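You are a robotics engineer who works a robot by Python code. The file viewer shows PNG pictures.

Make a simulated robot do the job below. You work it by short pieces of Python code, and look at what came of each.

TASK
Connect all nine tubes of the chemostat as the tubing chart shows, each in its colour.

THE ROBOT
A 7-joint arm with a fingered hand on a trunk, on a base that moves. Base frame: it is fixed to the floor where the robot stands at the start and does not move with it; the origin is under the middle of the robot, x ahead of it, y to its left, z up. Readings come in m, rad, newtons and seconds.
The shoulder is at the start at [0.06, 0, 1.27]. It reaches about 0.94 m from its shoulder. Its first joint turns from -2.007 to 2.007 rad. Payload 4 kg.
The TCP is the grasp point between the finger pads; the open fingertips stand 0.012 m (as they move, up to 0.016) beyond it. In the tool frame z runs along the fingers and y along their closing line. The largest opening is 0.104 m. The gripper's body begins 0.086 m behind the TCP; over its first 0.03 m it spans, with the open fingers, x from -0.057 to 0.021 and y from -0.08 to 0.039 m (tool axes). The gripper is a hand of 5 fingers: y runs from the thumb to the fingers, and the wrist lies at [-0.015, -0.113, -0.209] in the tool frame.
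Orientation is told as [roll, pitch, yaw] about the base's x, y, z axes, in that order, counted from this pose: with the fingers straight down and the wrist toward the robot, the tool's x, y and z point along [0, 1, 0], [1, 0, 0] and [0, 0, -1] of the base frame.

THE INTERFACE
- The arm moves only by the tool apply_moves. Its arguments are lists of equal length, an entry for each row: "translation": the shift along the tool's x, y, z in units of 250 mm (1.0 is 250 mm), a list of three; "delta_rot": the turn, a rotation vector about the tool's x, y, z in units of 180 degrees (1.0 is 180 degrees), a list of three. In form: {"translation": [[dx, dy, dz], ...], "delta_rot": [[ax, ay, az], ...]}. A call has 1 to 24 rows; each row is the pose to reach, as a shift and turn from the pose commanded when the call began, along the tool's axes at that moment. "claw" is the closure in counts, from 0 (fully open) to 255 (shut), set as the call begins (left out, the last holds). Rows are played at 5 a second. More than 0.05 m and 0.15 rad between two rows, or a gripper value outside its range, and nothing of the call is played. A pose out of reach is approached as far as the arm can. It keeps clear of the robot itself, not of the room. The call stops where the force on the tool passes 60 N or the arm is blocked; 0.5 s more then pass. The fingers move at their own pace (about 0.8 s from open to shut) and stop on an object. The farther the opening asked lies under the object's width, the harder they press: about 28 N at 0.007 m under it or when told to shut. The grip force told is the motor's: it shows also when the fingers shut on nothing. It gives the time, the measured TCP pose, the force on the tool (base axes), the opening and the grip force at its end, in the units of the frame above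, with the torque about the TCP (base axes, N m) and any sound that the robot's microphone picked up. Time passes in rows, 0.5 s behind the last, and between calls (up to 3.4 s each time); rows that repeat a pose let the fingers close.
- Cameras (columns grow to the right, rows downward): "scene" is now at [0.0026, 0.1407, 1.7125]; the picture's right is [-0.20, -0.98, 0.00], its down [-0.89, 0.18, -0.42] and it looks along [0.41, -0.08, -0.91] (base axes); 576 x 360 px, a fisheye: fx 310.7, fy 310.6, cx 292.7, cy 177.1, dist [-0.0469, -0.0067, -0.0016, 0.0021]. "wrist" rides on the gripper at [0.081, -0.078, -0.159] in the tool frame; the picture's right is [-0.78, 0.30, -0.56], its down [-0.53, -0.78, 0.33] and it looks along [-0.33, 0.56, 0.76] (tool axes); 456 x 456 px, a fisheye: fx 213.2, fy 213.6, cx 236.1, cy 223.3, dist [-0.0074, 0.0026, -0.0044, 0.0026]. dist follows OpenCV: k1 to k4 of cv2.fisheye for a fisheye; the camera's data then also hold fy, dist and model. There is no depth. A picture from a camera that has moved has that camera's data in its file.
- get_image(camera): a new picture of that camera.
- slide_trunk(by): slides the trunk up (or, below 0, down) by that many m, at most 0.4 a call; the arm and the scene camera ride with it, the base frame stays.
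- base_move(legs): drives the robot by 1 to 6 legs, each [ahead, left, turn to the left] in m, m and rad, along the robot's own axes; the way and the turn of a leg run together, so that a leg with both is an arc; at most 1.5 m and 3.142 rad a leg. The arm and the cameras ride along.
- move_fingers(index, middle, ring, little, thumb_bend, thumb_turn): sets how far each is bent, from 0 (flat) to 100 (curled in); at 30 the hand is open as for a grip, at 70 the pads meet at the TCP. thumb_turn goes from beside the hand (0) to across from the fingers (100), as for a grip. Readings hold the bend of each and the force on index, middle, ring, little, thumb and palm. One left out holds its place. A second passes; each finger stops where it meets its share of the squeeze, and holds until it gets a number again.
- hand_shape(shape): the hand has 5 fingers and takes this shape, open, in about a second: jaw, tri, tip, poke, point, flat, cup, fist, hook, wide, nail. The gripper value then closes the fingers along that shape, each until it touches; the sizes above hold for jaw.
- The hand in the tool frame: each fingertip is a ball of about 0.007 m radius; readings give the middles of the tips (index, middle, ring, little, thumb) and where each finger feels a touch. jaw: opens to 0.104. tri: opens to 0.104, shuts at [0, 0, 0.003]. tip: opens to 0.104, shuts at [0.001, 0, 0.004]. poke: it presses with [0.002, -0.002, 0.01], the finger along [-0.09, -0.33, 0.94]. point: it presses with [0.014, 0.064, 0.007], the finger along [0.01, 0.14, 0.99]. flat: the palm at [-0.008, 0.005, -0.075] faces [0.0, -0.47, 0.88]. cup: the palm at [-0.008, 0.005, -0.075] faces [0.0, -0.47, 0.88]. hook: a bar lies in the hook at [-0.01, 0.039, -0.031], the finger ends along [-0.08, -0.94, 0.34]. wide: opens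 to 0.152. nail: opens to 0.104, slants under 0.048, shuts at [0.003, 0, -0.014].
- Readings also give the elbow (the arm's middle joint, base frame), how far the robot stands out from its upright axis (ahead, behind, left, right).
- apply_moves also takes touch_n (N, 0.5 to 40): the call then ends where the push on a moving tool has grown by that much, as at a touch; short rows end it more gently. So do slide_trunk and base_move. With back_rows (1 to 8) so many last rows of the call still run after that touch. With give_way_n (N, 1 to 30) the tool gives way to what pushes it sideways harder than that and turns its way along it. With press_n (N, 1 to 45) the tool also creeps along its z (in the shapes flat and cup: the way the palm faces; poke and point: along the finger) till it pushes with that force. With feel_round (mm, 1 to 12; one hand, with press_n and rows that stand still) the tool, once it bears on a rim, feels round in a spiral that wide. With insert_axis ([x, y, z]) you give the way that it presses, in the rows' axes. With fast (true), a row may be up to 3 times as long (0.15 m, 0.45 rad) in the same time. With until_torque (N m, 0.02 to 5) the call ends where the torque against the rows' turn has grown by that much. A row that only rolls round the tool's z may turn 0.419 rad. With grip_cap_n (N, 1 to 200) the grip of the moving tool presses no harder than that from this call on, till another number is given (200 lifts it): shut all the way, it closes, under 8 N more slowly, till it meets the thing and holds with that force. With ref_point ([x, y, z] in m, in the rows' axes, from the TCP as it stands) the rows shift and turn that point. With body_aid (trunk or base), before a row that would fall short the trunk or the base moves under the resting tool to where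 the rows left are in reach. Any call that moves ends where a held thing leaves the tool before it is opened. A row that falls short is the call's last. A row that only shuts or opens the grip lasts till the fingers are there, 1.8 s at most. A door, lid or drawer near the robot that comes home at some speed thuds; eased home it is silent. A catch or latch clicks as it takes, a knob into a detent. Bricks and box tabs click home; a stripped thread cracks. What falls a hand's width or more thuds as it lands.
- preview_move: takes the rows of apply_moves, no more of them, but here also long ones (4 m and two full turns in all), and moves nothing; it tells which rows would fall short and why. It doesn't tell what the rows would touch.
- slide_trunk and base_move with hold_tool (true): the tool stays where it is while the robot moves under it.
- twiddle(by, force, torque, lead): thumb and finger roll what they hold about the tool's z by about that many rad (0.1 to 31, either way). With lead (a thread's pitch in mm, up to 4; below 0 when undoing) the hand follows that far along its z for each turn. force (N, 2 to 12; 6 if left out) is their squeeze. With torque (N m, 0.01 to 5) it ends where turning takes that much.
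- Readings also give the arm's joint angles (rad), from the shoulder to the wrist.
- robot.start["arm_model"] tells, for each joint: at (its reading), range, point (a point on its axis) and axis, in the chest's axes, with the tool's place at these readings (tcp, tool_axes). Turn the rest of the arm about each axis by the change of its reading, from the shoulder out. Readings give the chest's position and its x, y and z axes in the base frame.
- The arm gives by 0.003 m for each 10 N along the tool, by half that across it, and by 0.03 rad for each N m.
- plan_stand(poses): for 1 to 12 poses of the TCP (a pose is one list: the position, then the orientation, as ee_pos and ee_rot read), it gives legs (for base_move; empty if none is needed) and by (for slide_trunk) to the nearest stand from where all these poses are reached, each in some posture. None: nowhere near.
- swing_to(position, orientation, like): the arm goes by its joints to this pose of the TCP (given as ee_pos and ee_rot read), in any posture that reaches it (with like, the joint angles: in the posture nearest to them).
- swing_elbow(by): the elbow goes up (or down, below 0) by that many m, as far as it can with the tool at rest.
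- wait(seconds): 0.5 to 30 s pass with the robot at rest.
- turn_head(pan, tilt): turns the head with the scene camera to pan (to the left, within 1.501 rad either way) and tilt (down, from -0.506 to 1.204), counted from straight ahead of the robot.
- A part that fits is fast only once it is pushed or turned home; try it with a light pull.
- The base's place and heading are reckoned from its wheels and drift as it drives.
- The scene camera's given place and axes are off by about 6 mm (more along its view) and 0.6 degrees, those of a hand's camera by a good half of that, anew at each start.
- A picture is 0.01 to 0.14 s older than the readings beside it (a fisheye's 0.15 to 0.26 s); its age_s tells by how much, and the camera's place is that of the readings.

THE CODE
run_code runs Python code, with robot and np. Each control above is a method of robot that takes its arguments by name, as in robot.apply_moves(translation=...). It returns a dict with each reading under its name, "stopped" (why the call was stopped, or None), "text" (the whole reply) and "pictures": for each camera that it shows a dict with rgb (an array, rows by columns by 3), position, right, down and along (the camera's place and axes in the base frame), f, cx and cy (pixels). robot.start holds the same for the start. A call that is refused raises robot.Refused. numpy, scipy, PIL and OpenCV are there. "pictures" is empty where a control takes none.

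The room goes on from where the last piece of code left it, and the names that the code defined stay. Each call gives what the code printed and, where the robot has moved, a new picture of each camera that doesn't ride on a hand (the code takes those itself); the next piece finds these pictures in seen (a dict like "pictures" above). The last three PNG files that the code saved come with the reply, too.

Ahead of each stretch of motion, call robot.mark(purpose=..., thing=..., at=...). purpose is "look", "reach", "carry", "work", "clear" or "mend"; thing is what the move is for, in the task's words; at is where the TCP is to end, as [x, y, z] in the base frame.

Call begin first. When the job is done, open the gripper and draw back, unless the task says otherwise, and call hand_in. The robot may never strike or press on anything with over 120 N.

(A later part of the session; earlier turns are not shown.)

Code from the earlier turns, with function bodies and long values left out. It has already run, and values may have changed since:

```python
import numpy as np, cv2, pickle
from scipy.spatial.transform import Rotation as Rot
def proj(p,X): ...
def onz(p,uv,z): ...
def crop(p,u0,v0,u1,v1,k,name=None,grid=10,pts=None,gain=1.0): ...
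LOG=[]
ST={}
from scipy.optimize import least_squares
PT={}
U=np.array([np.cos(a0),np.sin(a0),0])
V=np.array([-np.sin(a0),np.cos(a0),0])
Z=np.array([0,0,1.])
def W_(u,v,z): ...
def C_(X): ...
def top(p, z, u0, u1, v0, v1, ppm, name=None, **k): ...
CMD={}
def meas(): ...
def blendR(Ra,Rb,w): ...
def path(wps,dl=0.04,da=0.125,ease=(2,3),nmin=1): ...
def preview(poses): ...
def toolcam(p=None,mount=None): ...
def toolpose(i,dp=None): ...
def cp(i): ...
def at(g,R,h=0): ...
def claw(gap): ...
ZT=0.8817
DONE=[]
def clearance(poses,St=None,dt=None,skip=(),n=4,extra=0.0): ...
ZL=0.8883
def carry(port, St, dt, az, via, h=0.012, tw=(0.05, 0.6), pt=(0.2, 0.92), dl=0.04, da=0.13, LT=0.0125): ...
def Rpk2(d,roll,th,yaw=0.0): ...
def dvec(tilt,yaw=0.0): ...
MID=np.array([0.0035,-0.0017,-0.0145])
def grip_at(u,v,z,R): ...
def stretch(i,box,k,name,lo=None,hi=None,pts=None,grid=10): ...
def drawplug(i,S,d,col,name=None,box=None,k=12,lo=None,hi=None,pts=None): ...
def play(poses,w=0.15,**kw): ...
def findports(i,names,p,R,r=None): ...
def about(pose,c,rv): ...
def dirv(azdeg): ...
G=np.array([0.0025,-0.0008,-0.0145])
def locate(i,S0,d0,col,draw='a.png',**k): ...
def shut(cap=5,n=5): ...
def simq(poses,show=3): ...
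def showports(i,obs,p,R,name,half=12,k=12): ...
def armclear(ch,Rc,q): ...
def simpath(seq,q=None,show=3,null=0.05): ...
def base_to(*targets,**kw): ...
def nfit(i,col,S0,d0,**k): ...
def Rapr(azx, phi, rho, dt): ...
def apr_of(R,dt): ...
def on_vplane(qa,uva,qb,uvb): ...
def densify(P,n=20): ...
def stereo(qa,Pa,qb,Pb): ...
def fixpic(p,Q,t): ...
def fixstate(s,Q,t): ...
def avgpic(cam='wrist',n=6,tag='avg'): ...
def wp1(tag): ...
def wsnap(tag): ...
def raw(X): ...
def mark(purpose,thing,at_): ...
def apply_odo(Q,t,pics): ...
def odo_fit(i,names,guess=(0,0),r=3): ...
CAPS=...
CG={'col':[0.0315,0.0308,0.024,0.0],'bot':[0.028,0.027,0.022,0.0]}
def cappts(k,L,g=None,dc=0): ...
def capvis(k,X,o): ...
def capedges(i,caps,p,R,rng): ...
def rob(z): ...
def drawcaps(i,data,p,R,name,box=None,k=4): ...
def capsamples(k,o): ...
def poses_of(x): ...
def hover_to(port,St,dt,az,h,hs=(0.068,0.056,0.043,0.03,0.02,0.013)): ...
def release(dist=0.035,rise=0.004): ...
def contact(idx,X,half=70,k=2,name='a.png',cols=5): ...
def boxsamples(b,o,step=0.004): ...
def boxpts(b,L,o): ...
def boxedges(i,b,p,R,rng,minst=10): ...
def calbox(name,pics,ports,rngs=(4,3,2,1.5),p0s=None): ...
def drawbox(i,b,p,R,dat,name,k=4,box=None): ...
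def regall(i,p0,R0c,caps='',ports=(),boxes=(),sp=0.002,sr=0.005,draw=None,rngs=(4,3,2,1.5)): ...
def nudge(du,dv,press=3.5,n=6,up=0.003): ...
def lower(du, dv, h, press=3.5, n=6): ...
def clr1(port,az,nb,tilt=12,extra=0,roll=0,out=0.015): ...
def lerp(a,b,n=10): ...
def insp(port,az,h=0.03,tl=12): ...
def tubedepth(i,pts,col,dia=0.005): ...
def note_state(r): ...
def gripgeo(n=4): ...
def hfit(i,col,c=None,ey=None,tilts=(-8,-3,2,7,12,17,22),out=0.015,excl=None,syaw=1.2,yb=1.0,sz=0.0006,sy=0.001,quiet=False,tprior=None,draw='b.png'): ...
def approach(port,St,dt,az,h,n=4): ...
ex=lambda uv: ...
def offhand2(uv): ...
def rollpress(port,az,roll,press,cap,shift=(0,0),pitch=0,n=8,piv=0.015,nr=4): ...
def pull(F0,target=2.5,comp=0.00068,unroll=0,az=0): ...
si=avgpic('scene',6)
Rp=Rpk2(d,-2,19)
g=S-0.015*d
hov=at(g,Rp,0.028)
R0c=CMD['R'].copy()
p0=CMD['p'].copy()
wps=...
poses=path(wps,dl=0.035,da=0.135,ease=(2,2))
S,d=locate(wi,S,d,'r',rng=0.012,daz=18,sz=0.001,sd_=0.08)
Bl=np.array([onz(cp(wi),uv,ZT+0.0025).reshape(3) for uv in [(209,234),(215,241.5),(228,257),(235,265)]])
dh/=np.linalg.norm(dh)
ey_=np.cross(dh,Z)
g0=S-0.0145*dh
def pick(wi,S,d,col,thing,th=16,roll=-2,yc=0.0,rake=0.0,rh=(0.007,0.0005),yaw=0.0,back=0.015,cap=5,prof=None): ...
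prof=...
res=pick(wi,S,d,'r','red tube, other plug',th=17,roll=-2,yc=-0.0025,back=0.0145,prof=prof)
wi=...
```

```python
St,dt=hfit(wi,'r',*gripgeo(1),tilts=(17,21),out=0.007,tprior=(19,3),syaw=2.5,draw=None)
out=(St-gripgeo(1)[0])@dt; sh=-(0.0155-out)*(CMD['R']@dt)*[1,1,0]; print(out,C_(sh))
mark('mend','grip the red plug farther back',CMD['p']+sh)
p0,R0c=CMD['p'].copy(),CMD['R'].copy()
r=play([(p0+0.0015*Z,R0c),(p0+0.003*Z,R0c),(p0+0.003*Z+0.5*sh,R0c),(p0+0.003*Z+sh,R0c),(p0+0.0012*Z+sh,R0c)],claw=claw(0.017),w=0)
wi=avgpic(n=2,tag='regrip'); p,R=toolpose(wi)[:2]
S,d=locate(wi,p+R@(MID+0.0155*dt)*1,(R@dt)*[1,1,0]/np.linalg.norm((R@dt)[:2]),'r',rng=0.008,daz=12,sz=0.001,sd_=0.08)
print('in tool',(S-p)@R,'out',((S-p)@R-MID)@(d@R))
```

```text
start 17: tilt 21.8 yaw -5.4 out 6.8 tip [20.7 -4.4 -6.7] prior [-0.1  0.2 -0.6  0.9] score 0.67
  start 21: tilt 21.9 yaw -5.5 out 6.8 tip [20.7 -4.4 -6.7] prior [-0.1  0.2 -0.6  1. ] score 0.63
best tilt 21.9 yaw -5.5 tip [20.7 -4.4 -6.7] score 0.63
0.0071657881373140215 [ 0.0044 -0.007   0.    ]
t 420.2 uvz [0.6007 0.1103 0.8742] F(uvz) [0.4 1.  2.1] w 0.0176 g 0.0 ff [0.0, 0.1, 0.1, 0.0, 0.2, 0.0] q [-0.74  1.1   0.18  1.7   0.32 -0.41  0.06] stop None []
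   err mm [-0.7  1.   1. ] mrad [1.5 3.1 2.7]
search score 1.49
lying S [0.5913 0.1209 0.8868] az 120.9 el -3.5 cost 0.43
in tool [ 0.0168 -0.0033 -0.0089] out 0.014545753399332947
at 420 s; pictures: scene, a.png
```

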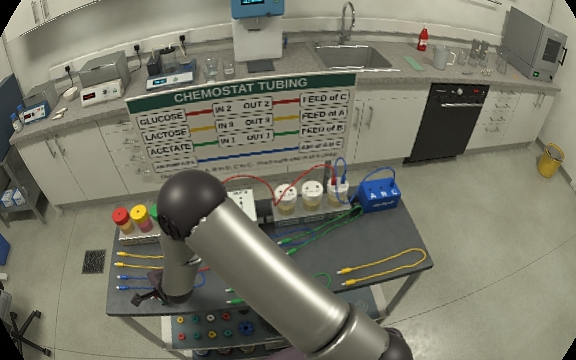

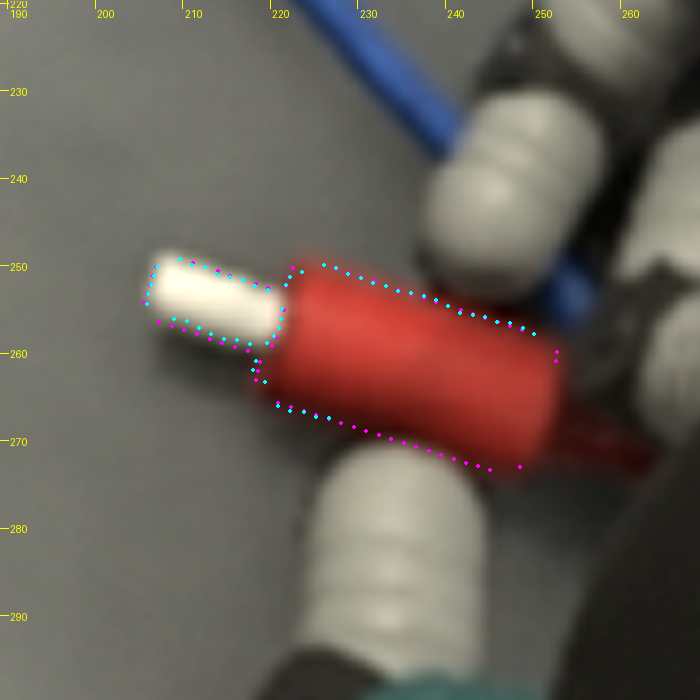

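```python
mark('reach','red tube, other plug',CMD['p'])
r=shut(5); wi=avgpic(n=2,tag='shut r1a')
c_,e_=gripgeo(1); print(c_)
St,dt=hfit(wi,'r',c_,e_,tilts=(17,21),tprior=(20,3),syaw=2.5)
dt_=dvec(18,-3); St_=MID+0.015*dt_
via=[(0.1,0.60,0.11,0.905),(0.35,0.635,0.12,1.0),(0.7,0.74,0.185,1.075)]
for az in (-20,0):
    poses=carry('GLU',St_,dt_,az,via,h=0.04,tw=(0.1,0.75),pt=(0.15,0.88),dl=0.035,da=0.13)
    print(len(poses)); cl=clearance(poses[3:],St,dt,n=4); simq(poses,4); r=preview(poses)
```

```text
t 421.7 uvz [0.6009 0.1099 0.874 ] F(uvz) [2.2 0.9 1.9] w 0.0088 g 4.6 ff [4.3, 0.1, 0.1, 0.1, 4.3, 0.1] q [-0.74  1.1   0.18  1.7   0.32 -0.41  0.06] stop None ['mean force: [1.08, 0.35, 2.45]', 'touch: [[0.0033, 0.0061, -0.0136], -, -, -, [0.003, -0.0065, -0.0148]]']
[0.0041, 0.0098, -0.0141] [0.0011, -0.0132, -0.0152] [[0.0033, 0.0061, -0.0136], None, None, None, [0.003, -0.0065, -0.0148]]
[ 0.0032 -0.0002 -0.0142]
  start 17: tilt 20.5 yaw -4.2 out 14.9 tip [28.1 -4.2 -3.9] prior [-0.9  0.5  1.1  0.2] score 0.63
  start 21: tilt 20.8 yaw -4.3 out 14.9 tip [28.  -4.2 -3.7] prior [-0.8  0.5  1.   0.3] score 0.64
best tilt 20.5 yaw -4.2 tip [28.1 -4.2 -3.9] score 0.63
pitch 89 twist -38
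20
clearance: ['bG/plugtip row16 41mm', 'bL/plugtip row16 56mm', 'table/plug row0 91mm', 'bA/tprox row16 99mm']
0 [-0.74  1.07  0.17  1.71  0.34 -0.4   0.05] e 0.0000 elbow [ 0.48 -0.14  1.4 ]
4 [-1.07  0.84 -0.17  1.76  0.64 -0.32 -0.15] e 0.0000 elbow [ 0.38 -0.12  1.46]
8 [-1.49  0.98 -0.64  1.64  1.11 -0.3  -0.67] e 0.0000 elbow [ 0.28 -0.06  1.43]
12 [-1.53  1.13 -0.75  1.43  1.37 -0.36 -1.29] e 0.0000 elbow [ 0.27 -0.03  1.38]
16 [-1.31  1.29 -0.65  1.04  1.62 -0.47 -2.07] e 0.0000 elbow [ 0.34 -0.02  1.33]
19 [-1.15  1.36 -0.53  0.81  1.66 -0.48 -2.25] e 0.0000 elbow [ 0.39 -0.04  1.31]
20 rows; every row is in reach
fingertips at the last pose, as now bent (base frame): [[0.697, 0.523, 1.071], [0.661, 0.508, 1.094], [0.66, 0.504, 1.113], [0.658, 0.503, 1.125], [0.697, 0.5, 1.072]]
pitch 89 twist -58
21
clearance: ['bG/plugtip row17 41mm', 'bL/plugtip row16 56mm', 'table/plug row0 90mm', 'bA/tprox row17 94mm']
0 [-0.74  1.07  0.17  1.71  0.34 -0.4   0.05] e 0.0000 elbow [ 0.48 -0.14  1.4 ]
4 [-0.99  0.85 -0.06  1.8   0.55 -0.47 -0.12] e 0.0000 elbow [ 0.4  -0.13  1.46]
8 [-1.21  0.9  -0.25  1.76  0.67 -0.68 -0.47] e 0.0000 elbow [ 0.35 -0.09  1.45]
12 [-1.24  0.97 -0.35  1.64  0.53 -0.76 -0.77] e 0.0000 elbow [ 0.35 -0.08  1.43]
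16 [-1.21  1.09 -0.46  1.4   0.38 -0.59 -1.09] e 0.0000 elbow [ 0.36 -0.06  1.39]
20 [-1.08  1.25 -0.48  1.05  0.37 -0.4  -1.17] e 0.0000 elbow [ 0.41 -0.05  1.34]
21 rows; every row is in reach
fingertips at the last pose, as now bent (base frame): [[0.693, 0.522, 1.071], [0.664, 0.496, 1.094], [0.665, 0.491, 1.113], [0.663, 0.49, 1.125], [0.701, 0.501, 1.072]]
at 422 s; pictures: scene, b.png
```

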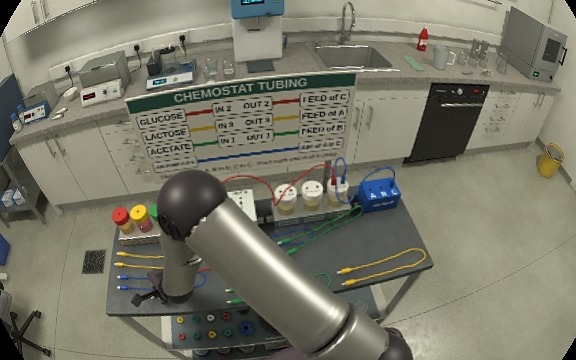

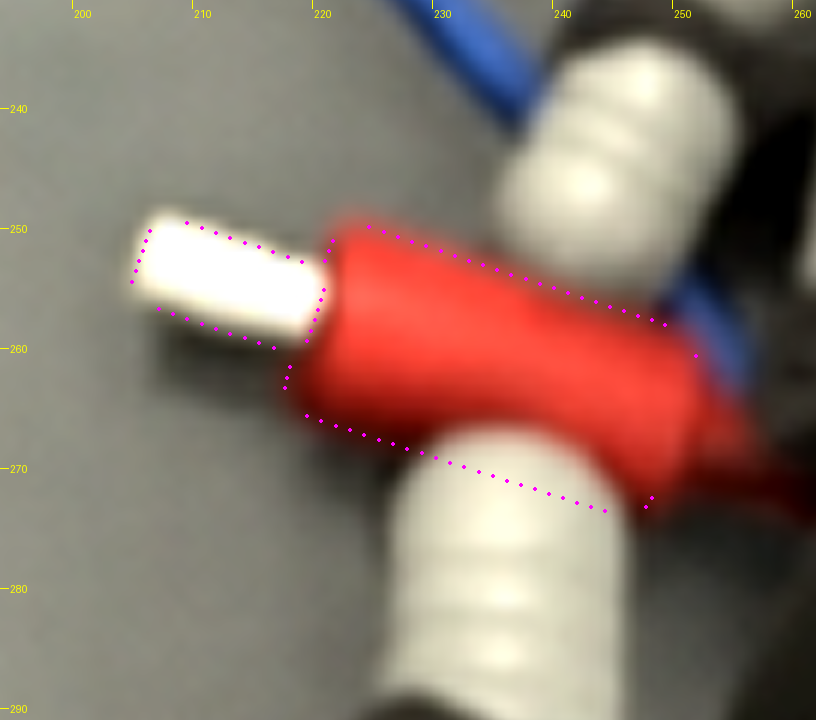

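```python
poses=carry('GLU',St_,dt_,-8,via,h=0.04,tw=(0.1,0.75),pt=(0.15,0.88),dl=0.035,da=0.13)
mark('carry','red tube to GLUCOSE',poses[-1][0]-0.052*Z)
r=play(poses,claw=255,grip_cap_n=13,w=0.7)
wi=avgpic(n=4,tag='GLU high')
c_,e_=gripgeo(2); print(c_)
St,dt=hfit(wi,'r',c_,e_,tilts=(2,8,14,20))
p,R=CMD['p'].copy(),CMD['R'].copy()
obs=findports(wi,['GLU','LAC'],p,R)
showports(wi,obs,p,R,'a.png')
crop(cp(wi),0,0,456,456,2.2,'w.png',grid=50,gain=1.1); print({k:C_(v['c']) for k,v in CAPS.items()})
```

```text
pitch 89 twist -50
t 426.3 uvz [0.8451 0.2174 1.069 ] F(uvz) [ 0.1 -0.9  0. ] w 0.007 g 13.0 ff [11.4, 0.0, 0.1, 0.1, 11.4, 0.0] q [-1.26  1.4  -0.87  0.98  0.88 -0.23 -1.24] stop None ['touch: [[0.004, 0.0053, -0.0133], -, -, -, [0.0021, -0.0071, -0.0134]]']
   err mm [ 0.7  1.2 -1.1] mrad [ 0.5  0.8 -2.5]
[ 0.0031 -0.0005 -0.0138]
  start 2: tilt 13.0 yaw -2.9 out 15.1 tip [29.3 -3.8 -6.5] prior [-0.7  0.9  1.9  0. ] score 0.62
  start 8: tilt 12.7 yaw -3.0 out 15.1 tip [29.3 -3.9 -6.7] prior [-0.7  0.9  1.8  0. ] score 0.65
  start 14: tilt 13.3 yaw -2.9 out 15.1 tip [29.3 -3.8 -6.4] prior [-0.7  0.9  1.9  0. ] score 0.63
  start 20: tilt 13.0 yaw -2.9 out 15.1 tip [29.3 -3.8 -6.4] prior [-0.6  1.   1.9  0. ] score 0.63
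best tilt 13.0 yaw -2.9 tip [29.3 -3.8 -6.5] score 0.62
{'A': array([ 0.8277, -0.3207,  1.003 ]), 'B': array([ 0.8277, -0.4029,  1.0028]), 'C': array([ 0.8275, -0.4852,  1.0029]), 'G': array([0.8295, 0.2168, 1.0037]), 'L': array([0.83  , 0.1469, 1.0038]), 'E': array([0.8291, 0.0771, 1.0038])}
at 426 s; pictures: scene, b.png, a.png, w.png
```

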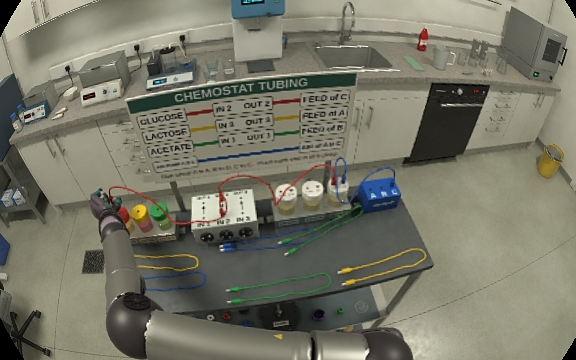

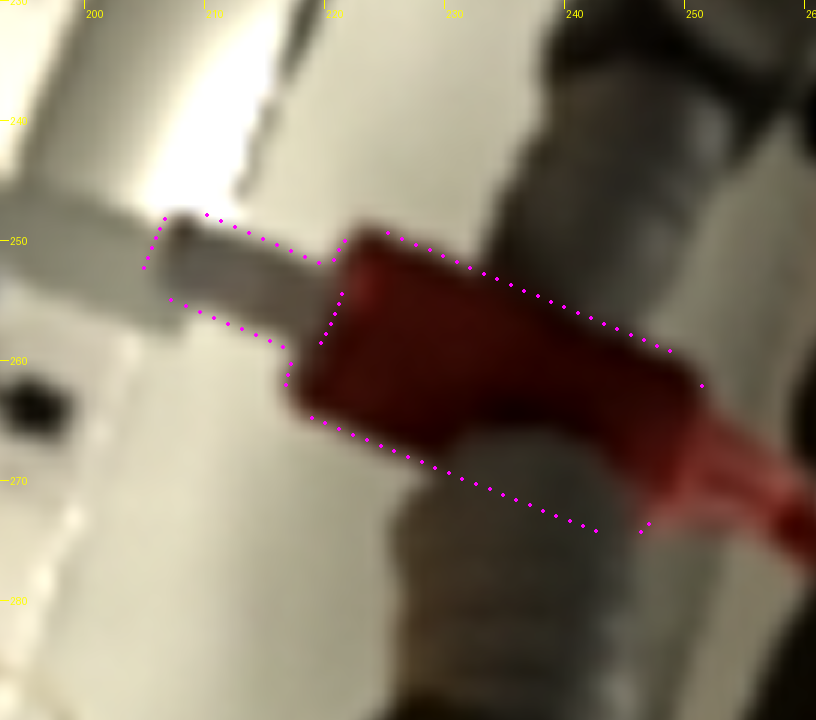

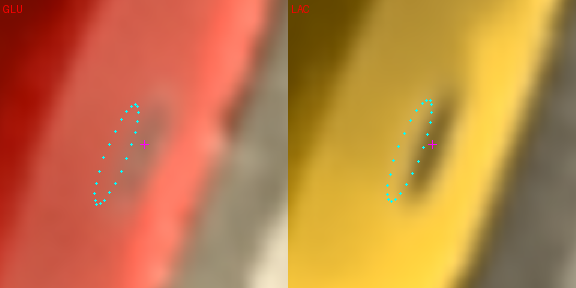

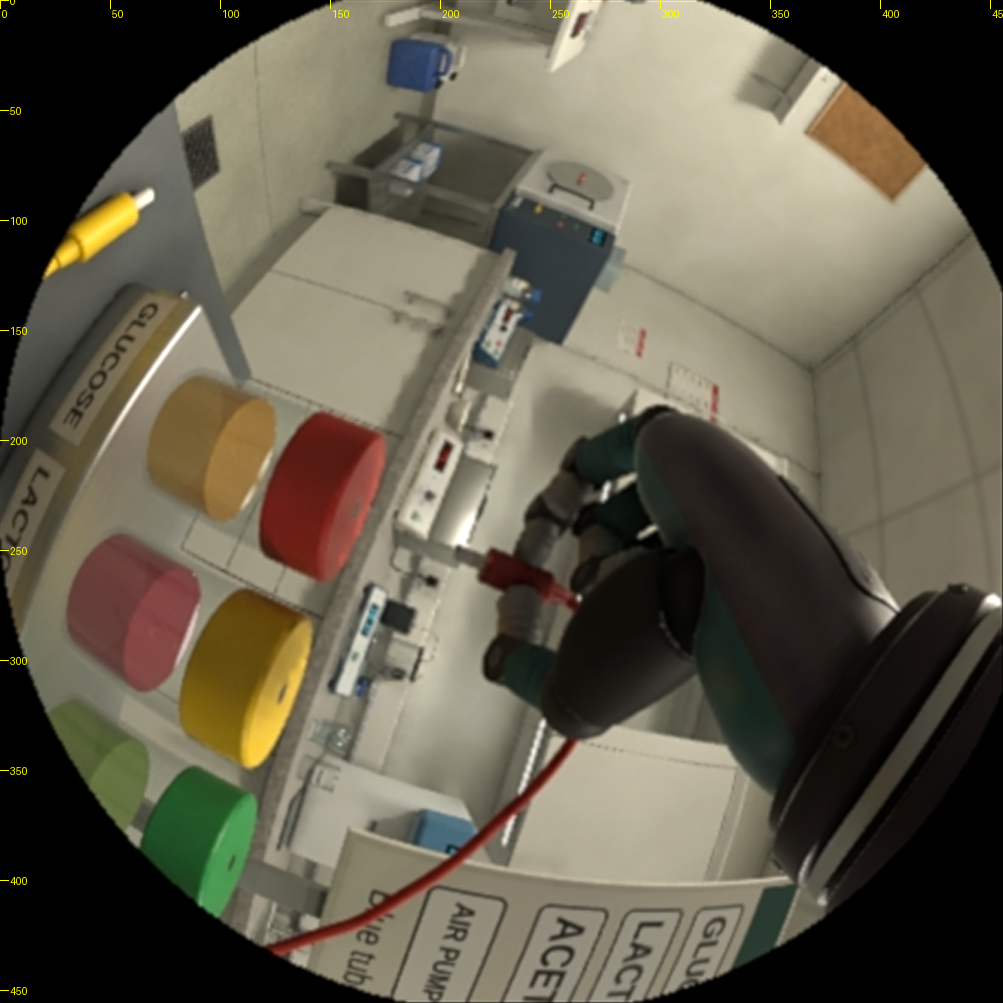

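```python
PN={'G':'GLU','L':'LAC','E':'ACE'}
def calbot(pics,ports,rngs=(5,4,3,2,1.5)):
    g0=np.array(CG['bot'],float); c0={k:CAPS[k]['c'].copy() for k in 'GLE'}; base=[toolpose(i)[:2] for i in pics]; tcs=[toolcam(LOG[i]) for i in pics]; x=np.zeros(13+6*len(pics))
    def pose(x,j): y=x[13+6*j:19+6*j]; return base[j][0]+y[:3],Rot.from_rotvec(y[3:]).as_matrix()@base[j][1]
    def setg(x):
        CG['bot']=list(g0+x[:4])
        for n_,k in enumerate('GLE'): CAPS[k]['c']=c0[k]+x[4+3*n_:7+3*n_]; PT[PN[k]]=CAPS[k]['c'].copy()
    for rng_ in rngs:
        setg(x); dat=[capedges(i,'GLE',*pose(x,j),rng_) for j,i in enumerate(pics)]; obs=[findports(i,ports.get(i,()),*pose(x,j)) for j,i in enumerate(pics)]
        def f(x):
            setg(x); out=[x[:4]/[.004,.004,.005,.0005],x[4:13]/0.0008,x[13:]/np.tile([.003]*3+[.006]*3,len(pics))]
            cs=[C_(CAPS[k]['c']) for k in 'GLE']; out.append(np.r_[(cs[0]-2*cs[1]+cs[2])/0.0001,(cs[0]-cs[2]-[0,0.14,0])/[0.0003,0.0002,0.0001]])
            for j in range(len(pics)):
                p,R=pose(x,j); out+=[rob(((proj(tcs[j],(cappts(k,L)-p)@R)-e)*n).sum(1)*w/0.35) for k,L,e,n,w in dat[j]]
                if obs[j]: out.append(rob(((proj(tcs[j],(np.array([PT[k] for k in obs[j]])-p)@R)-np.array(list(obs[j].values())))/0.25).ravel()))
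            return np.concatenate(out)
        s=least_squares(f,x,x_scale=1e-3); x=s.x
    setg(x); sd=np.sqrt(np.diag(np.linalg.inv(s.jac.T@s.jac))); print('cap',np.round(CG['bot'],4),'sd',np.round(sd[:4]*1000,2),'cost',2*s.cost/len(s.fun),[np.round(C_(CAPS[k]['c']),4) for k in 'GLE'])
    for j,i in enumerate(pics):
        p,R=pose(x,j); print(i,LOG[i]['tag'],np.round(C_(x[13+6*j:16+6*j])*1000,1),np.round(C_(x[16+6*j:19+6*j])*1000,1),sum(len(a[1]) for a in dat[j]),{k:np.round(proj(tcs[j],(PT[k]-p)@R)[0]-v,1).tolist() for k,v in obs[j].items()})
    return [pose(x,j) for j in range(len(pics))],dat
tg=lambda t:[i for i,l in enumerate(LOG) if l['tag']==t and l['cam']=='wrist'][-1]
pics=[tg('hover r1b'),tg('hover r1a'),tg('shut r1a'),wi]
ps,dat=calbot(pics,{pics[1]:('LAC','ACE'),wi:('LAC','ACE')})
drawcaps(wi,dat[-1],*ps[-1],'a.png'); drawcaps(pics[1],dat[1],*ps[1],'b.png')
p,R=regall(wi,CMD['p'],CMD['R'],'GLE',('LAC','ACE'))
print('tip-port',C_(p+R@(St+0.012*dt)-PT['GLU'])*1000,C_(R@dt))
si=avgpic('scene',6); stretch(si,(80,165,280,255),7,'s.png',lo=10,hi=255)
```

```text
cap [ 0.0285  0.0274  0.0241 -0.0001] sd [0.06 0.38 0.15 0.19] cost 0.21887851435076797 [array([0.8296, 0.217 , 1.0037]), array([0.8295, 0.147 , 1.0036]), array([0.8295, 0.077 , 1.0036])]
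196 hover r1b [-0.4 -0.6  0.1] [1.7 0.1 2.9] 126 {}
212 hover r1a [ 1.3 -0.8  3.4] [-6.2 -1.2 -1.2] 126 {'LAC': [-0.2, -0.3], 'ACE': [0.0, -0.4]}
216 shut r1a [-0.9 -1.2  1.2] [-1.3  0.8 -3.3] 126 {}
217 GLU high [-0.9 -1.6 -0.3] [-0.6 -4.5  2.6] 107 {'LAC': [-0.1, 0.2], 'ACE': [-0.0, -0.2]}
regall shift [-0.6 -0.7 -1.3] mrad [ 0.1 -3.4  2.3] sd [0.21 0.15 0.1 ] cost 0.19 n 117 {'LAC': [-0.1, 0.2], 'ACE': [0.0, -0.2]}
tip-port [-0.6926 -0.7595 38.2278] [-0.0823  0.0161 -0.9965]
at 426 s; pictures: a.png, b.png, s.png
```

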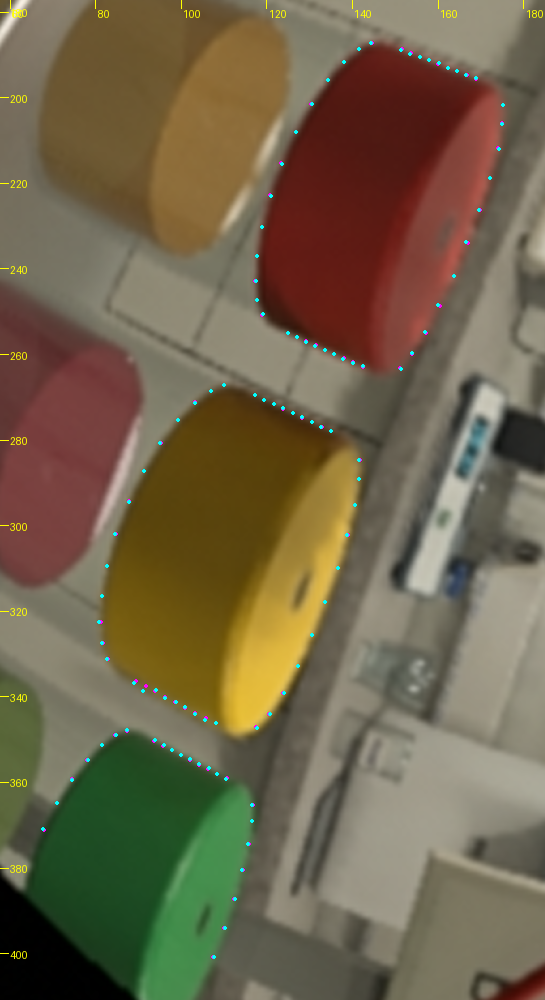

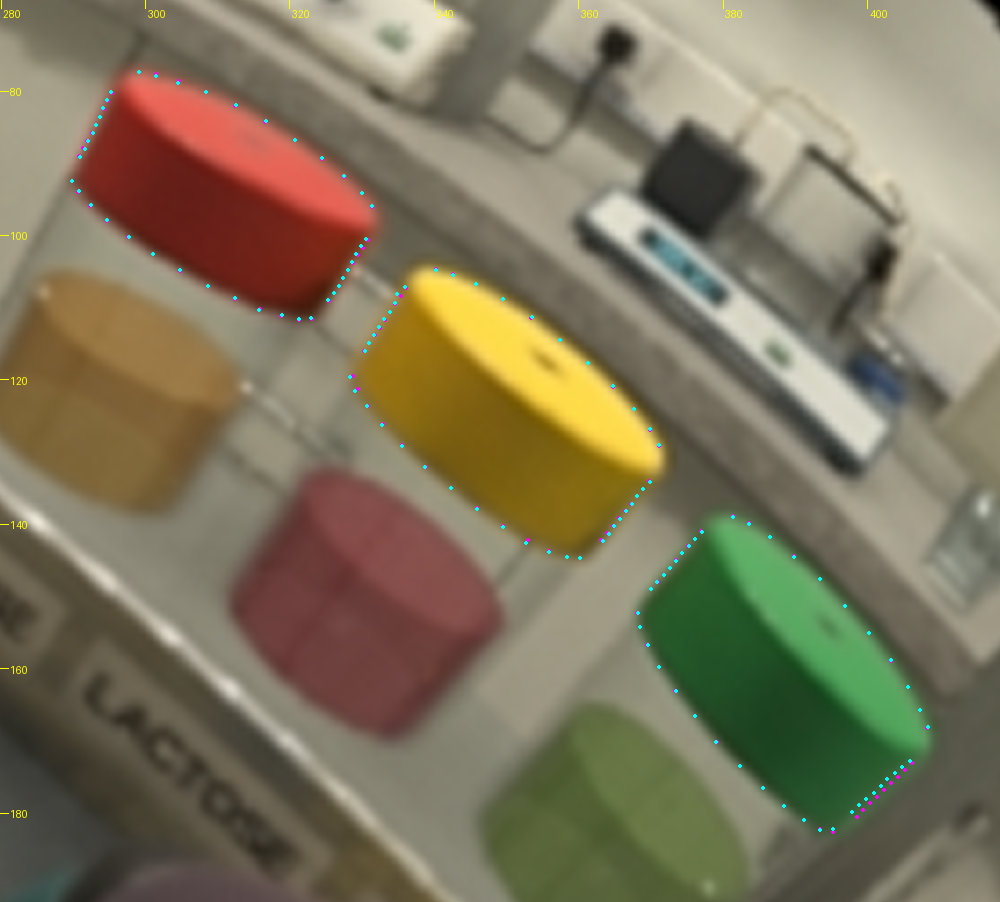

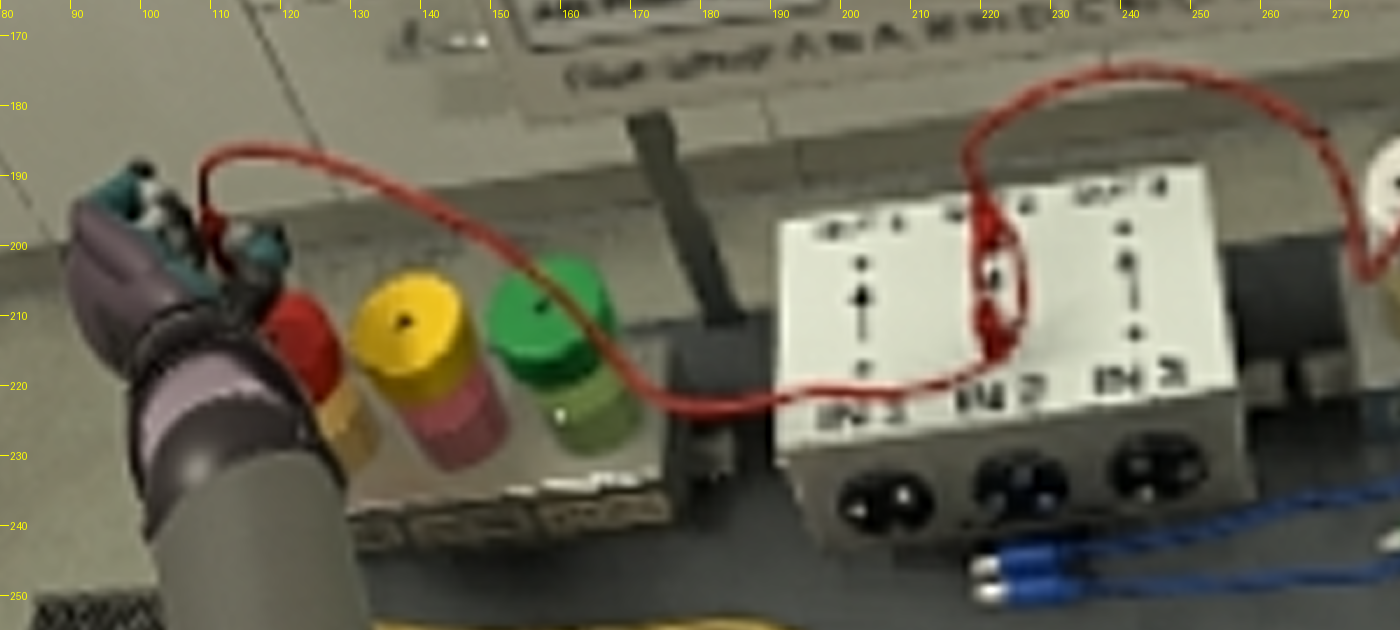

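```python
CMD['p']=p.copy(); CMD['R']=blendR(CMD['R'],R,0.7)
St=St.copy(); Tt=St+0.012*dt
poses=approach('GLU',St,dt,-8,0.005)
mark('work','red tube into GLUCOSE',poses[-1][0]-0.017*Z)
r=play(poses,w=0)
wi=avgpic(n=4,tag='GLU near')
p,R=regall(wi,CMD['p'],CMD['R'],'GLE')
print(gripgeo(3))
S_,d_=hfit(wi,'r',*gripgeo(3),tilts=(6,10,14)); print('tip-port',C_(p+R@(S_+0.012*d_)-PT['GLU'])*1000,C_(R@d_))
si=avgpic('scene',8); m=proj(cp(si),PT['GLU'])[0]
stretch(si,(m[0]-30,m[1]-25,m[0]+30,m[1]+20),16,'s.png',lo=0,hi=220,pts=proj(cp(si),[PT['GLU'],PT['LAC'],p+R@(S_+0.012*d_)]))
```

```text
t 428.0 uvz [0.843  0.2183 1.0375] F(uvz) [-0.8  0.2 -0.5] w 0.007 g 12.5 ff [11.5, 0.0, 0.0, 0.0, 11.6, 0.0] q [-1.29  1.52 -0.96  0.94  1.05 -0.3  -1.3 ] stop None ['touch: [[0.0037, 0.0054, -0.0126], -, -, -, [0.0036, -0.0079, -0.0133]]']
   err mm [0.2 0.8 1.6] mrad [-2.7  2.  -3.8]
regall shift [-0.1  0.2  0.6] mrad [-0.5 -3.3 -1.5] sd [0.28 0.14 0.15] cost 0.59 n 113 {}
(array([ 0.0033, -0.0008, -0.0135]), array([0.0774, 0.9924, 0.0961]))
  start 6: tilt 11.8 yaw -3.4 out 14.7 tip [29.3 -4.  -6.9] prior [-0.4  0.8  0.9  0. ] score 0.38
  start 10: tilt 11.9 yaw -3.3 out 14.7 tip [29.2 -4.  -6.9] prior [-0.4  0.8  1.   0. ] score 0.39
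  start 14: tilt 11.8 yaw -3.4 out 14.7 tip [29.2 -4.  -6.9] prior [-0.4  0.8  0.9  0. ] score 0.38
best tilt 11.8 yaw -3.4 tip [29.2 -4.  -6.9] score 0.38
tip-port [-0.4861  0.0313  5.7338] [-0.0189 -0.0064 -0.9998]
at 428 s; pictures: scene, b.png, s.png
```

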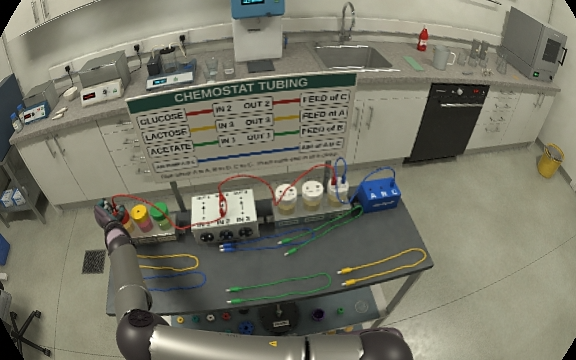

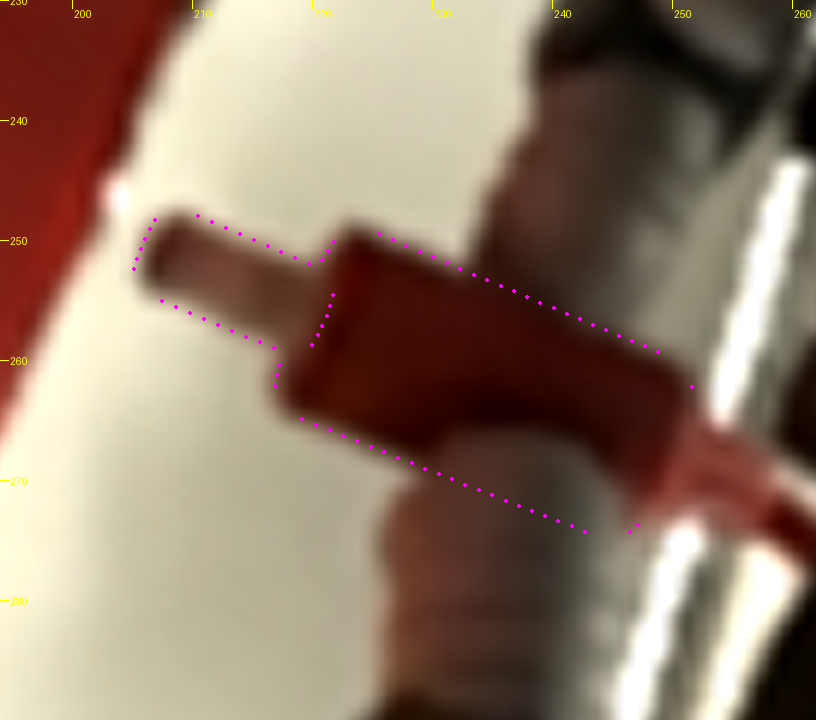

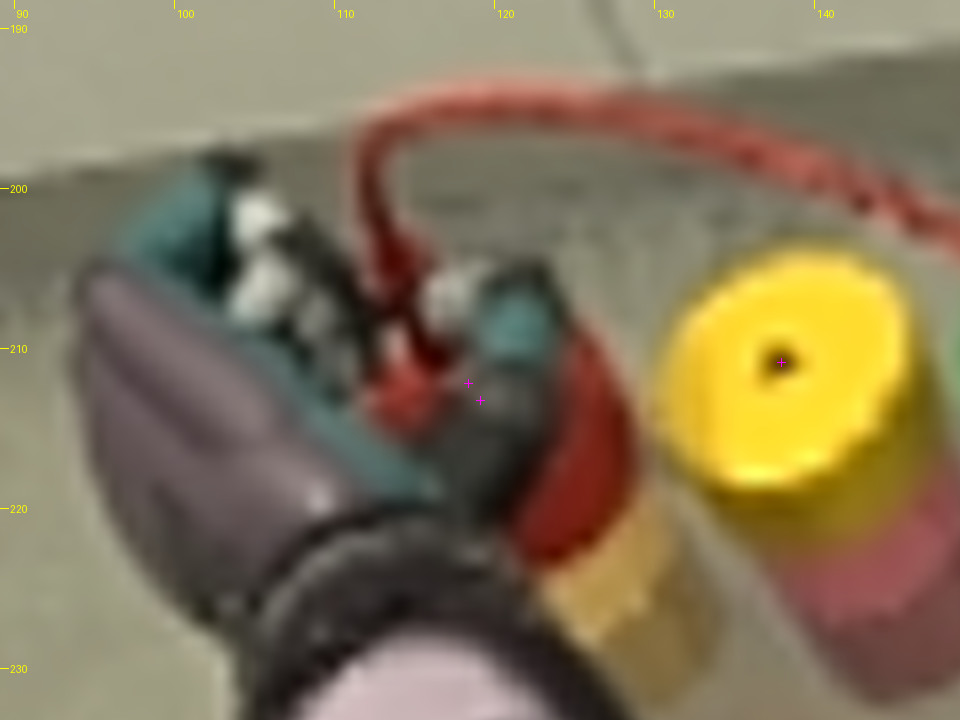

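```python
St,dt=S_,d_; Tt=St+0.012*dt; e=C_(p+R@Tt-PT['GLU'])
def enter(port,e,press=3.5,n=6):
    z0=meas()[0][2]; p0,R0c=CMD['p'].copy(),CMD['R'].copy(); sh=-e[0]*U-e[1]*V; h=e[2]
    r=play([(p0+0.8*sh-0.25*h*Z,R0c),(p0+sh-0.6*h*Z,R0c),(p0+sh-0.85*h*Z,R0c)]+[(p0+sh-h*Z,R0c)]*n,press_n=press,insert_axis=((-Z)@CMD['R']).tolist())
    dz=z0-meas()[0][2]; CMD['p'][2]=p0[2]-dz-0.00055*max(r['mean force'][2],0)
    print('depth by readings %.1f mm'%((dz-h)*1000),r['fingertips'][0],r['fingertips'][4],r.get('heard')); return dz-h
dep=enter('GLU',e)
if dep>0.003:
    r=rollpress('GLU',-8,5,20,24,n=10,nr=5)
wi=avgpic(n=2,tag='GLU set')
p,R=regall(wi,meas()[0],meas()[1],'GLE',sr=0.015); print('tip-port',C_(p+R@Tt-PT['GLU'])*1000)
drawplug(wi,St,dt,'r','b.png',k=12)
```

```text
t 430.0 uvz [0.8438 0.2182 1.0281] F(uvz) [-0.9 -0.8  2. ] w 0.007 g 13.0 ff [12.6, 0.1, 0.0, 0.0, 12.5, 0.0] q [-1.29  1.54 -0.96  0.93  1.07 -0.31 -1.31] stop None ['mean force: [-0.05, -0.2, 2.75]', 'touch: [[0.0028, 0.0055, -0.0126], -, -, -, [0.0028, -0.0084, -0.0146]]']
depth by readings 3.7 mm [0.0031, 0.0096, -0.0137] [0.0016, -0.0128, -0.0151] None
t 432.3 uvz [0.8434 0.2185 1.0151] F(uvz) [-1.4 -4.  18.3] w 0.0066 g 23.9 ff [19.8, 0.0, 0.1, 0.1, 24.4, 0.0] q [-1.27  1.59 -0.94  0.9   1.07 -0.4  -1.24] stop None ['mean force: [0.19, -2.9, 15.29]', 'touch: [[0.002, 0.0055, -0.0125], -, -, -, [-0.0012, -0.0067, -0.015]]', 'heard: snap']
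sank 13.1 [0.0049, 0.0098, -0.0144] [-0.0022, -0.0125, -0.0153] M about grip uvz [ 0.06   0.009 -0.04 ] heard snap
regall shift [ 0.6 -0.  -0.5] mrad [ -9.4 -17.   -3.1] sd [0.32 0.14 0.4 ] cost 0.64 n 70 {}
tip-port [  1.6396   3.1211 -16.554 ]
at 432 s; pictures: scene, b.png
```

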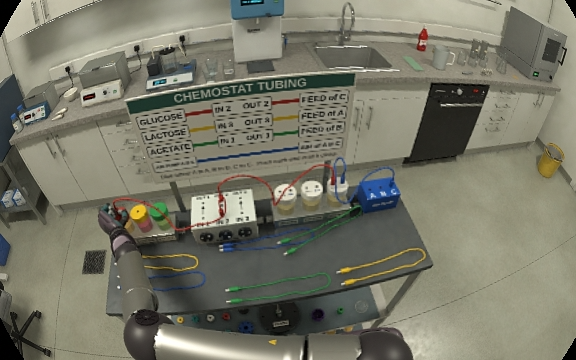

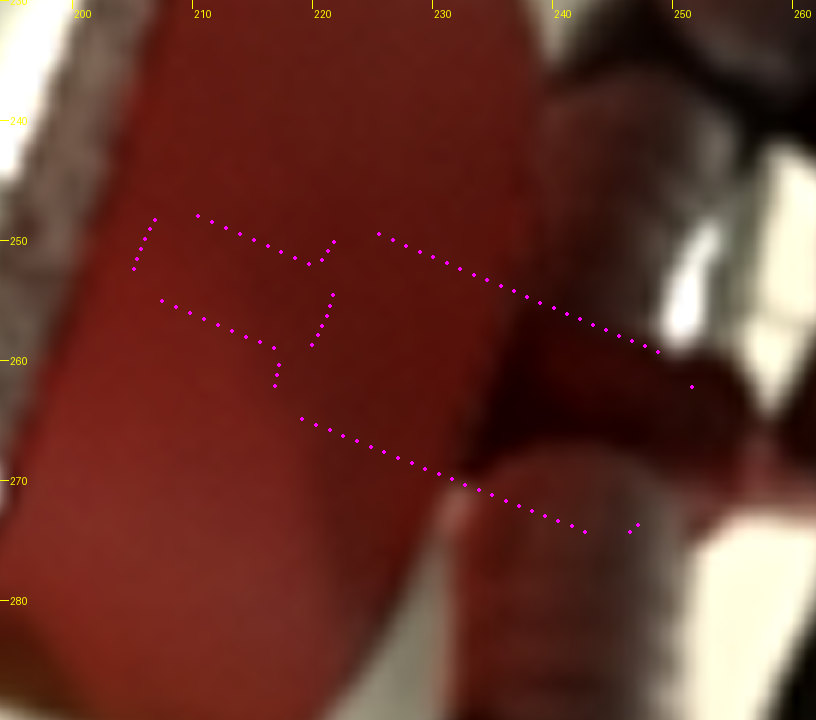

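```python
mark('work','light pull on the red tube at GLUCOSE',CMD['p']+0.004*Z)
CMD['p']=CMD['p']-0.0008*V
r=pull(18.3,unroll=4,az=-8,comp=0.00064); DONE.append('GLU')
si=avgpic('scene',6); stretch(si,(255,145,405,225),9,'s.png',lo=10,hi=255)
stretch(182,(225,85,305,205),9,'a.png',lo=10,hi=255)
ia=tg('after AC'); crop(cp(ia),60,150,330,400,4,'b.png',grid=10,gain=1.1)
```

```text
t 433.9 uvz [0.8424 0.219  1.0171] F(uvz) [-2.1 -1.8 -0.5] w 0.0065 g 9.0 ff [10.1, 0.0, 0.0, 0.0, 12.2, 0.1] q [-1.28  1.57 -0.95  0.91  1.08 -0.33 -1.31] stop None ['mean force: [-1.21, -1.39, 0.83]', 'touch: [[0.0024, 0.0052, -0.0141], -, -, -, [0.0011, -0.0081, -0.0151]]']
   err mm [ -0.8   2.3 -11.7] mrad [-1.8  5.  -5.6]
rose 2.0 None mean F [-1.21, -1.39, 0.83] [0.0031, 0.0088, -0.013]
at 434 s; pictures: scene, s.png, a.png, b.png
```

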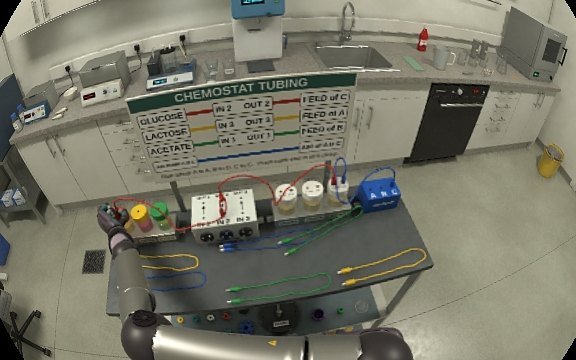

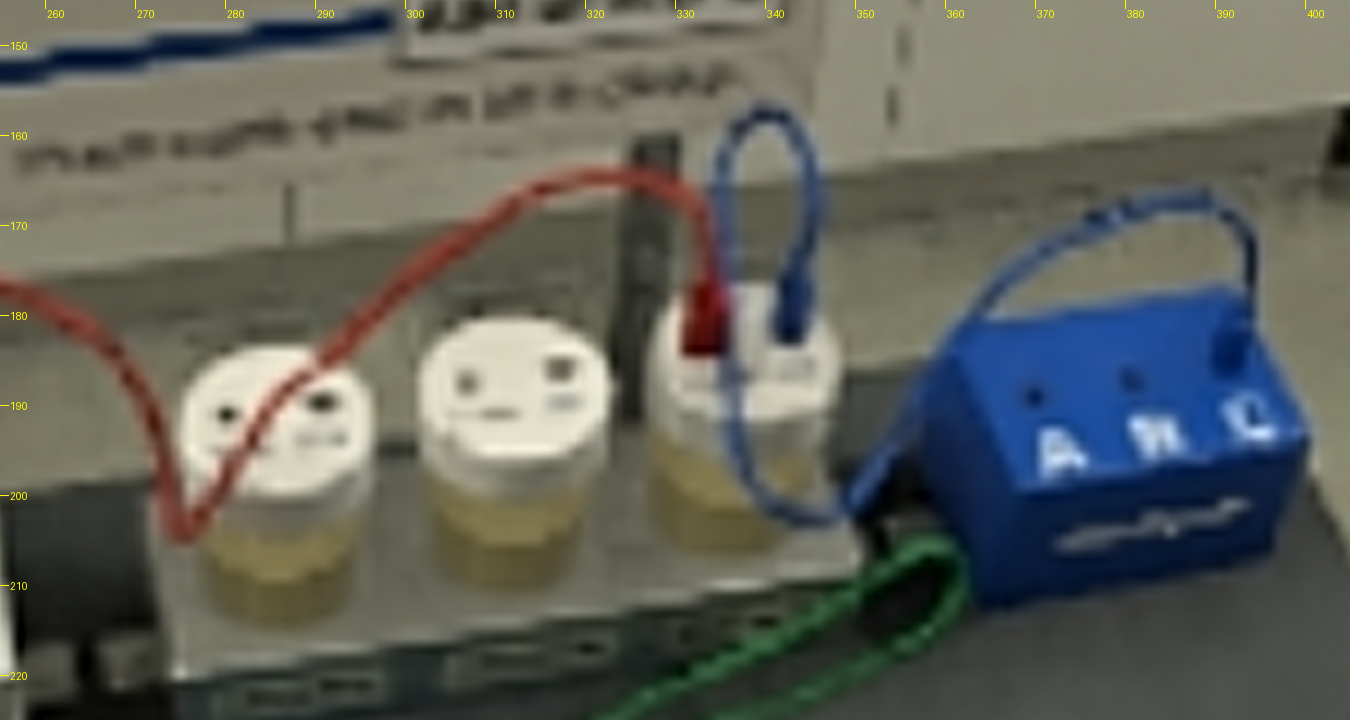

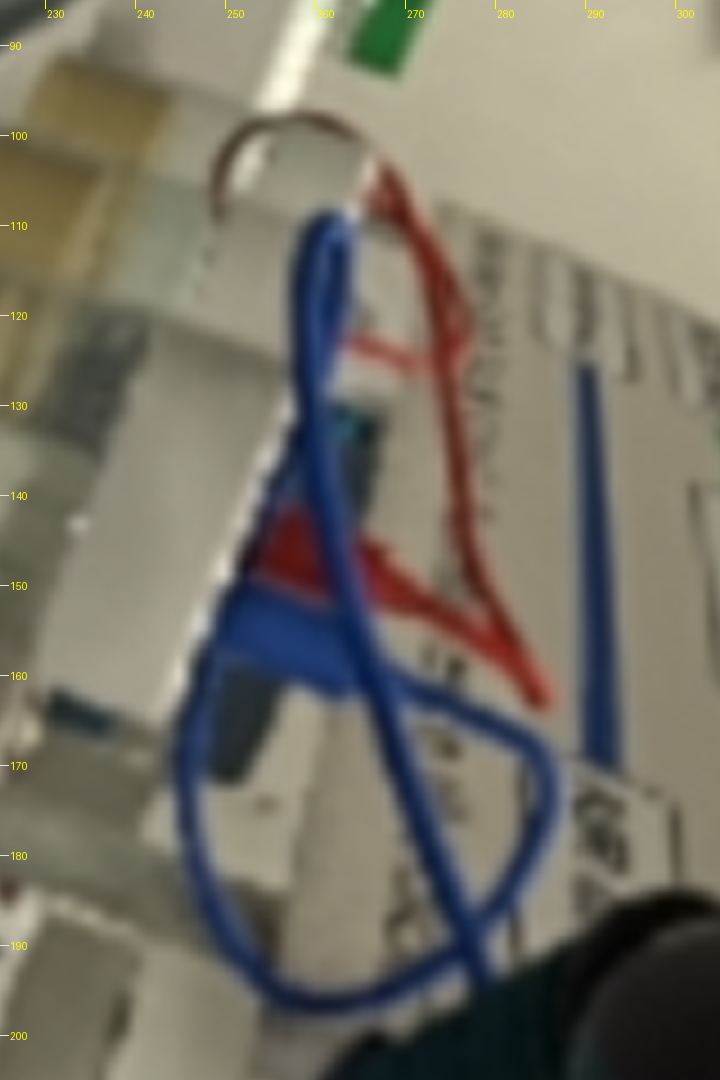

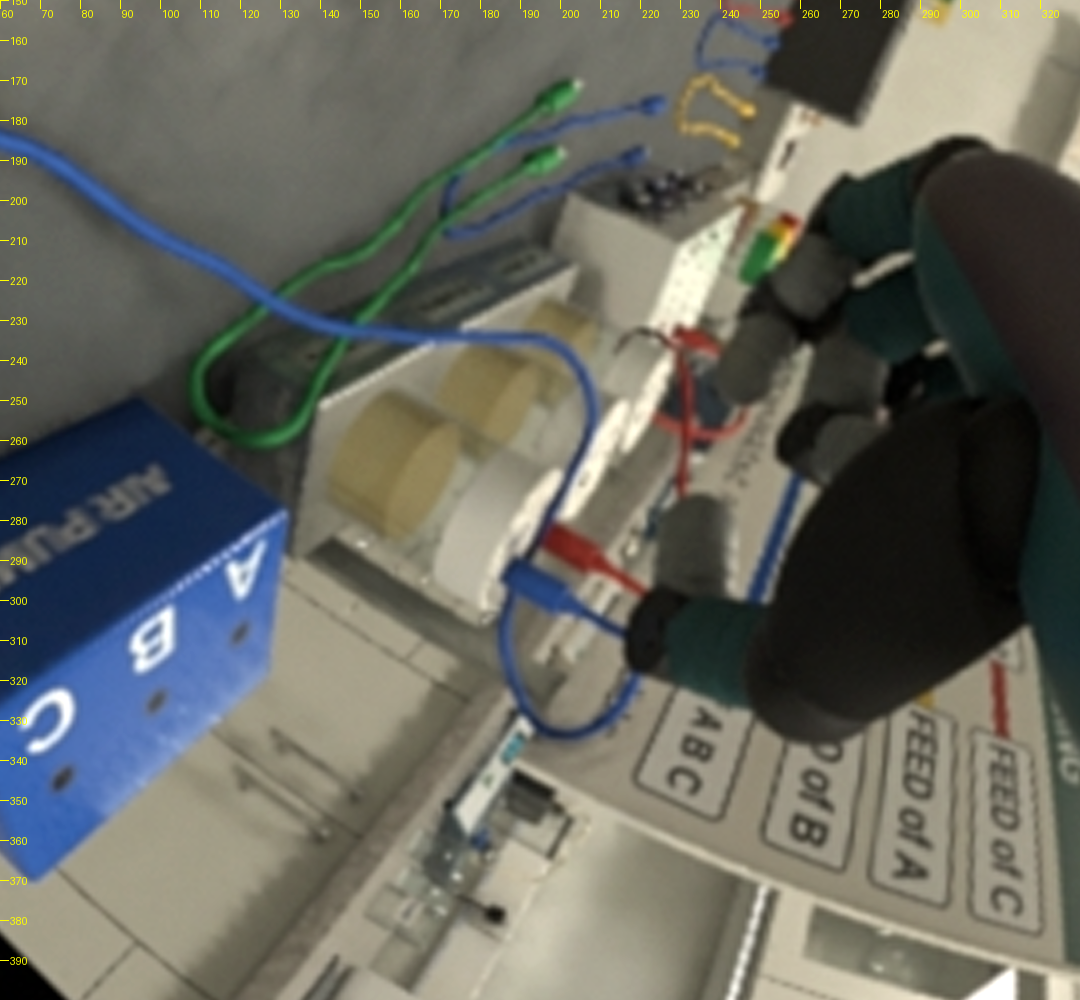

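```python
ps=(CMD['p'].copy(),CMD['R'].copy())
r=play([(ps[0]+h*Z,ps[1]) for h in (0.002,0.004,0.004,0.004)],w=0); print(r['mean force'],r['fingertips'][0])
CMD['p'][2]=meas()[0][2]-0.0012-0.00055*r['contact_force'][2]
R2=stereo(cp(si),[(275,204),(281,196),(287,188),(295,181),(303,174),(312,167),(322,164.5),(330,167)],cp(182),[(249,107),(252,100.5),(258,98),(264,100),(269,105),(273,117),(274.5,130),(277,145),(281,155),(285,163)])
print('blue')
B3=stereo(cp(si),[(336.5,188),(338,198),(344,202.5),(350,200),(356,190),(363,179),(372,171.5)],cp(182),[(250,150),(257,133),(261,120),(262,111),(259,115),(259,130),(263,150),(270,172),(278,192)])
```

```text
t 434.8 uvz [0.8431 0.2172 1.0194] F(uvz) [-0.1 -1.5 -8.7] w 0.0061 g 8.9 ff [9.9, 0.0, 0.0, 0.0, 10.6, 0.0] q [-1.28  1.56 -0.95  0.93  1.06 -0.34 -1.3 ] stop None ['mean force: [-1.13, -0.97, -7.73]', 'touch: [[0.003, 0.0051, -0.0142], -, -, -, [0.0016, -0.0073, -0.015]]']
   err mm [ 0.7 -1.9 -0.8] mrad [-1.5 -2.4 -0.1]
[-1.13, -0.97, -7.73] [0.0031, 0.0088, -0.013]
(275, 204) [ 0.81  -0.283  0.975] miss 0.0 24
(281, 196) [ 0.807 -0.302  1.01 ] miss 0.4 63
(287, 188) [ 0.822 -0.323  1.025] miss 0.0 88
(295, 181) [ 0.835 -0.349  1.035] miss 0.4 114
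(303, 174) [ 0.849 -0.376  1.046] miss 0.2 142
(312, 167) [ 0.859 -0.405  1.061] miss 0.1 173
(322, 164.5) [ 0.856 -0.435  1.068] miss 0.1 193
(330, 167) [ 0.845 -0.457  1.064] miss 0.2 194
blue
(336.5, 188) [ 0.809 -0.473  1.008] miss 0.2 90
(338, 198) [ 0.776 -0.469  0.999] miss 0.2 58
(344, 202.5) [ 0.762 -0.485  0.991] miss 12.4 58
(350, 200) [ 0.763 -0.503  0.997] miss 3.6 58
(356, 190) [ 0.793 -0.532  1.003] miss 0.1 18
(363, 179) [ 0.81  -0.557  1.029] miss 0.4 140
(372, 171.5) [ 0.818 -0.587  1.048] miss 0.4 179
at 435 s; pictures: scene
```

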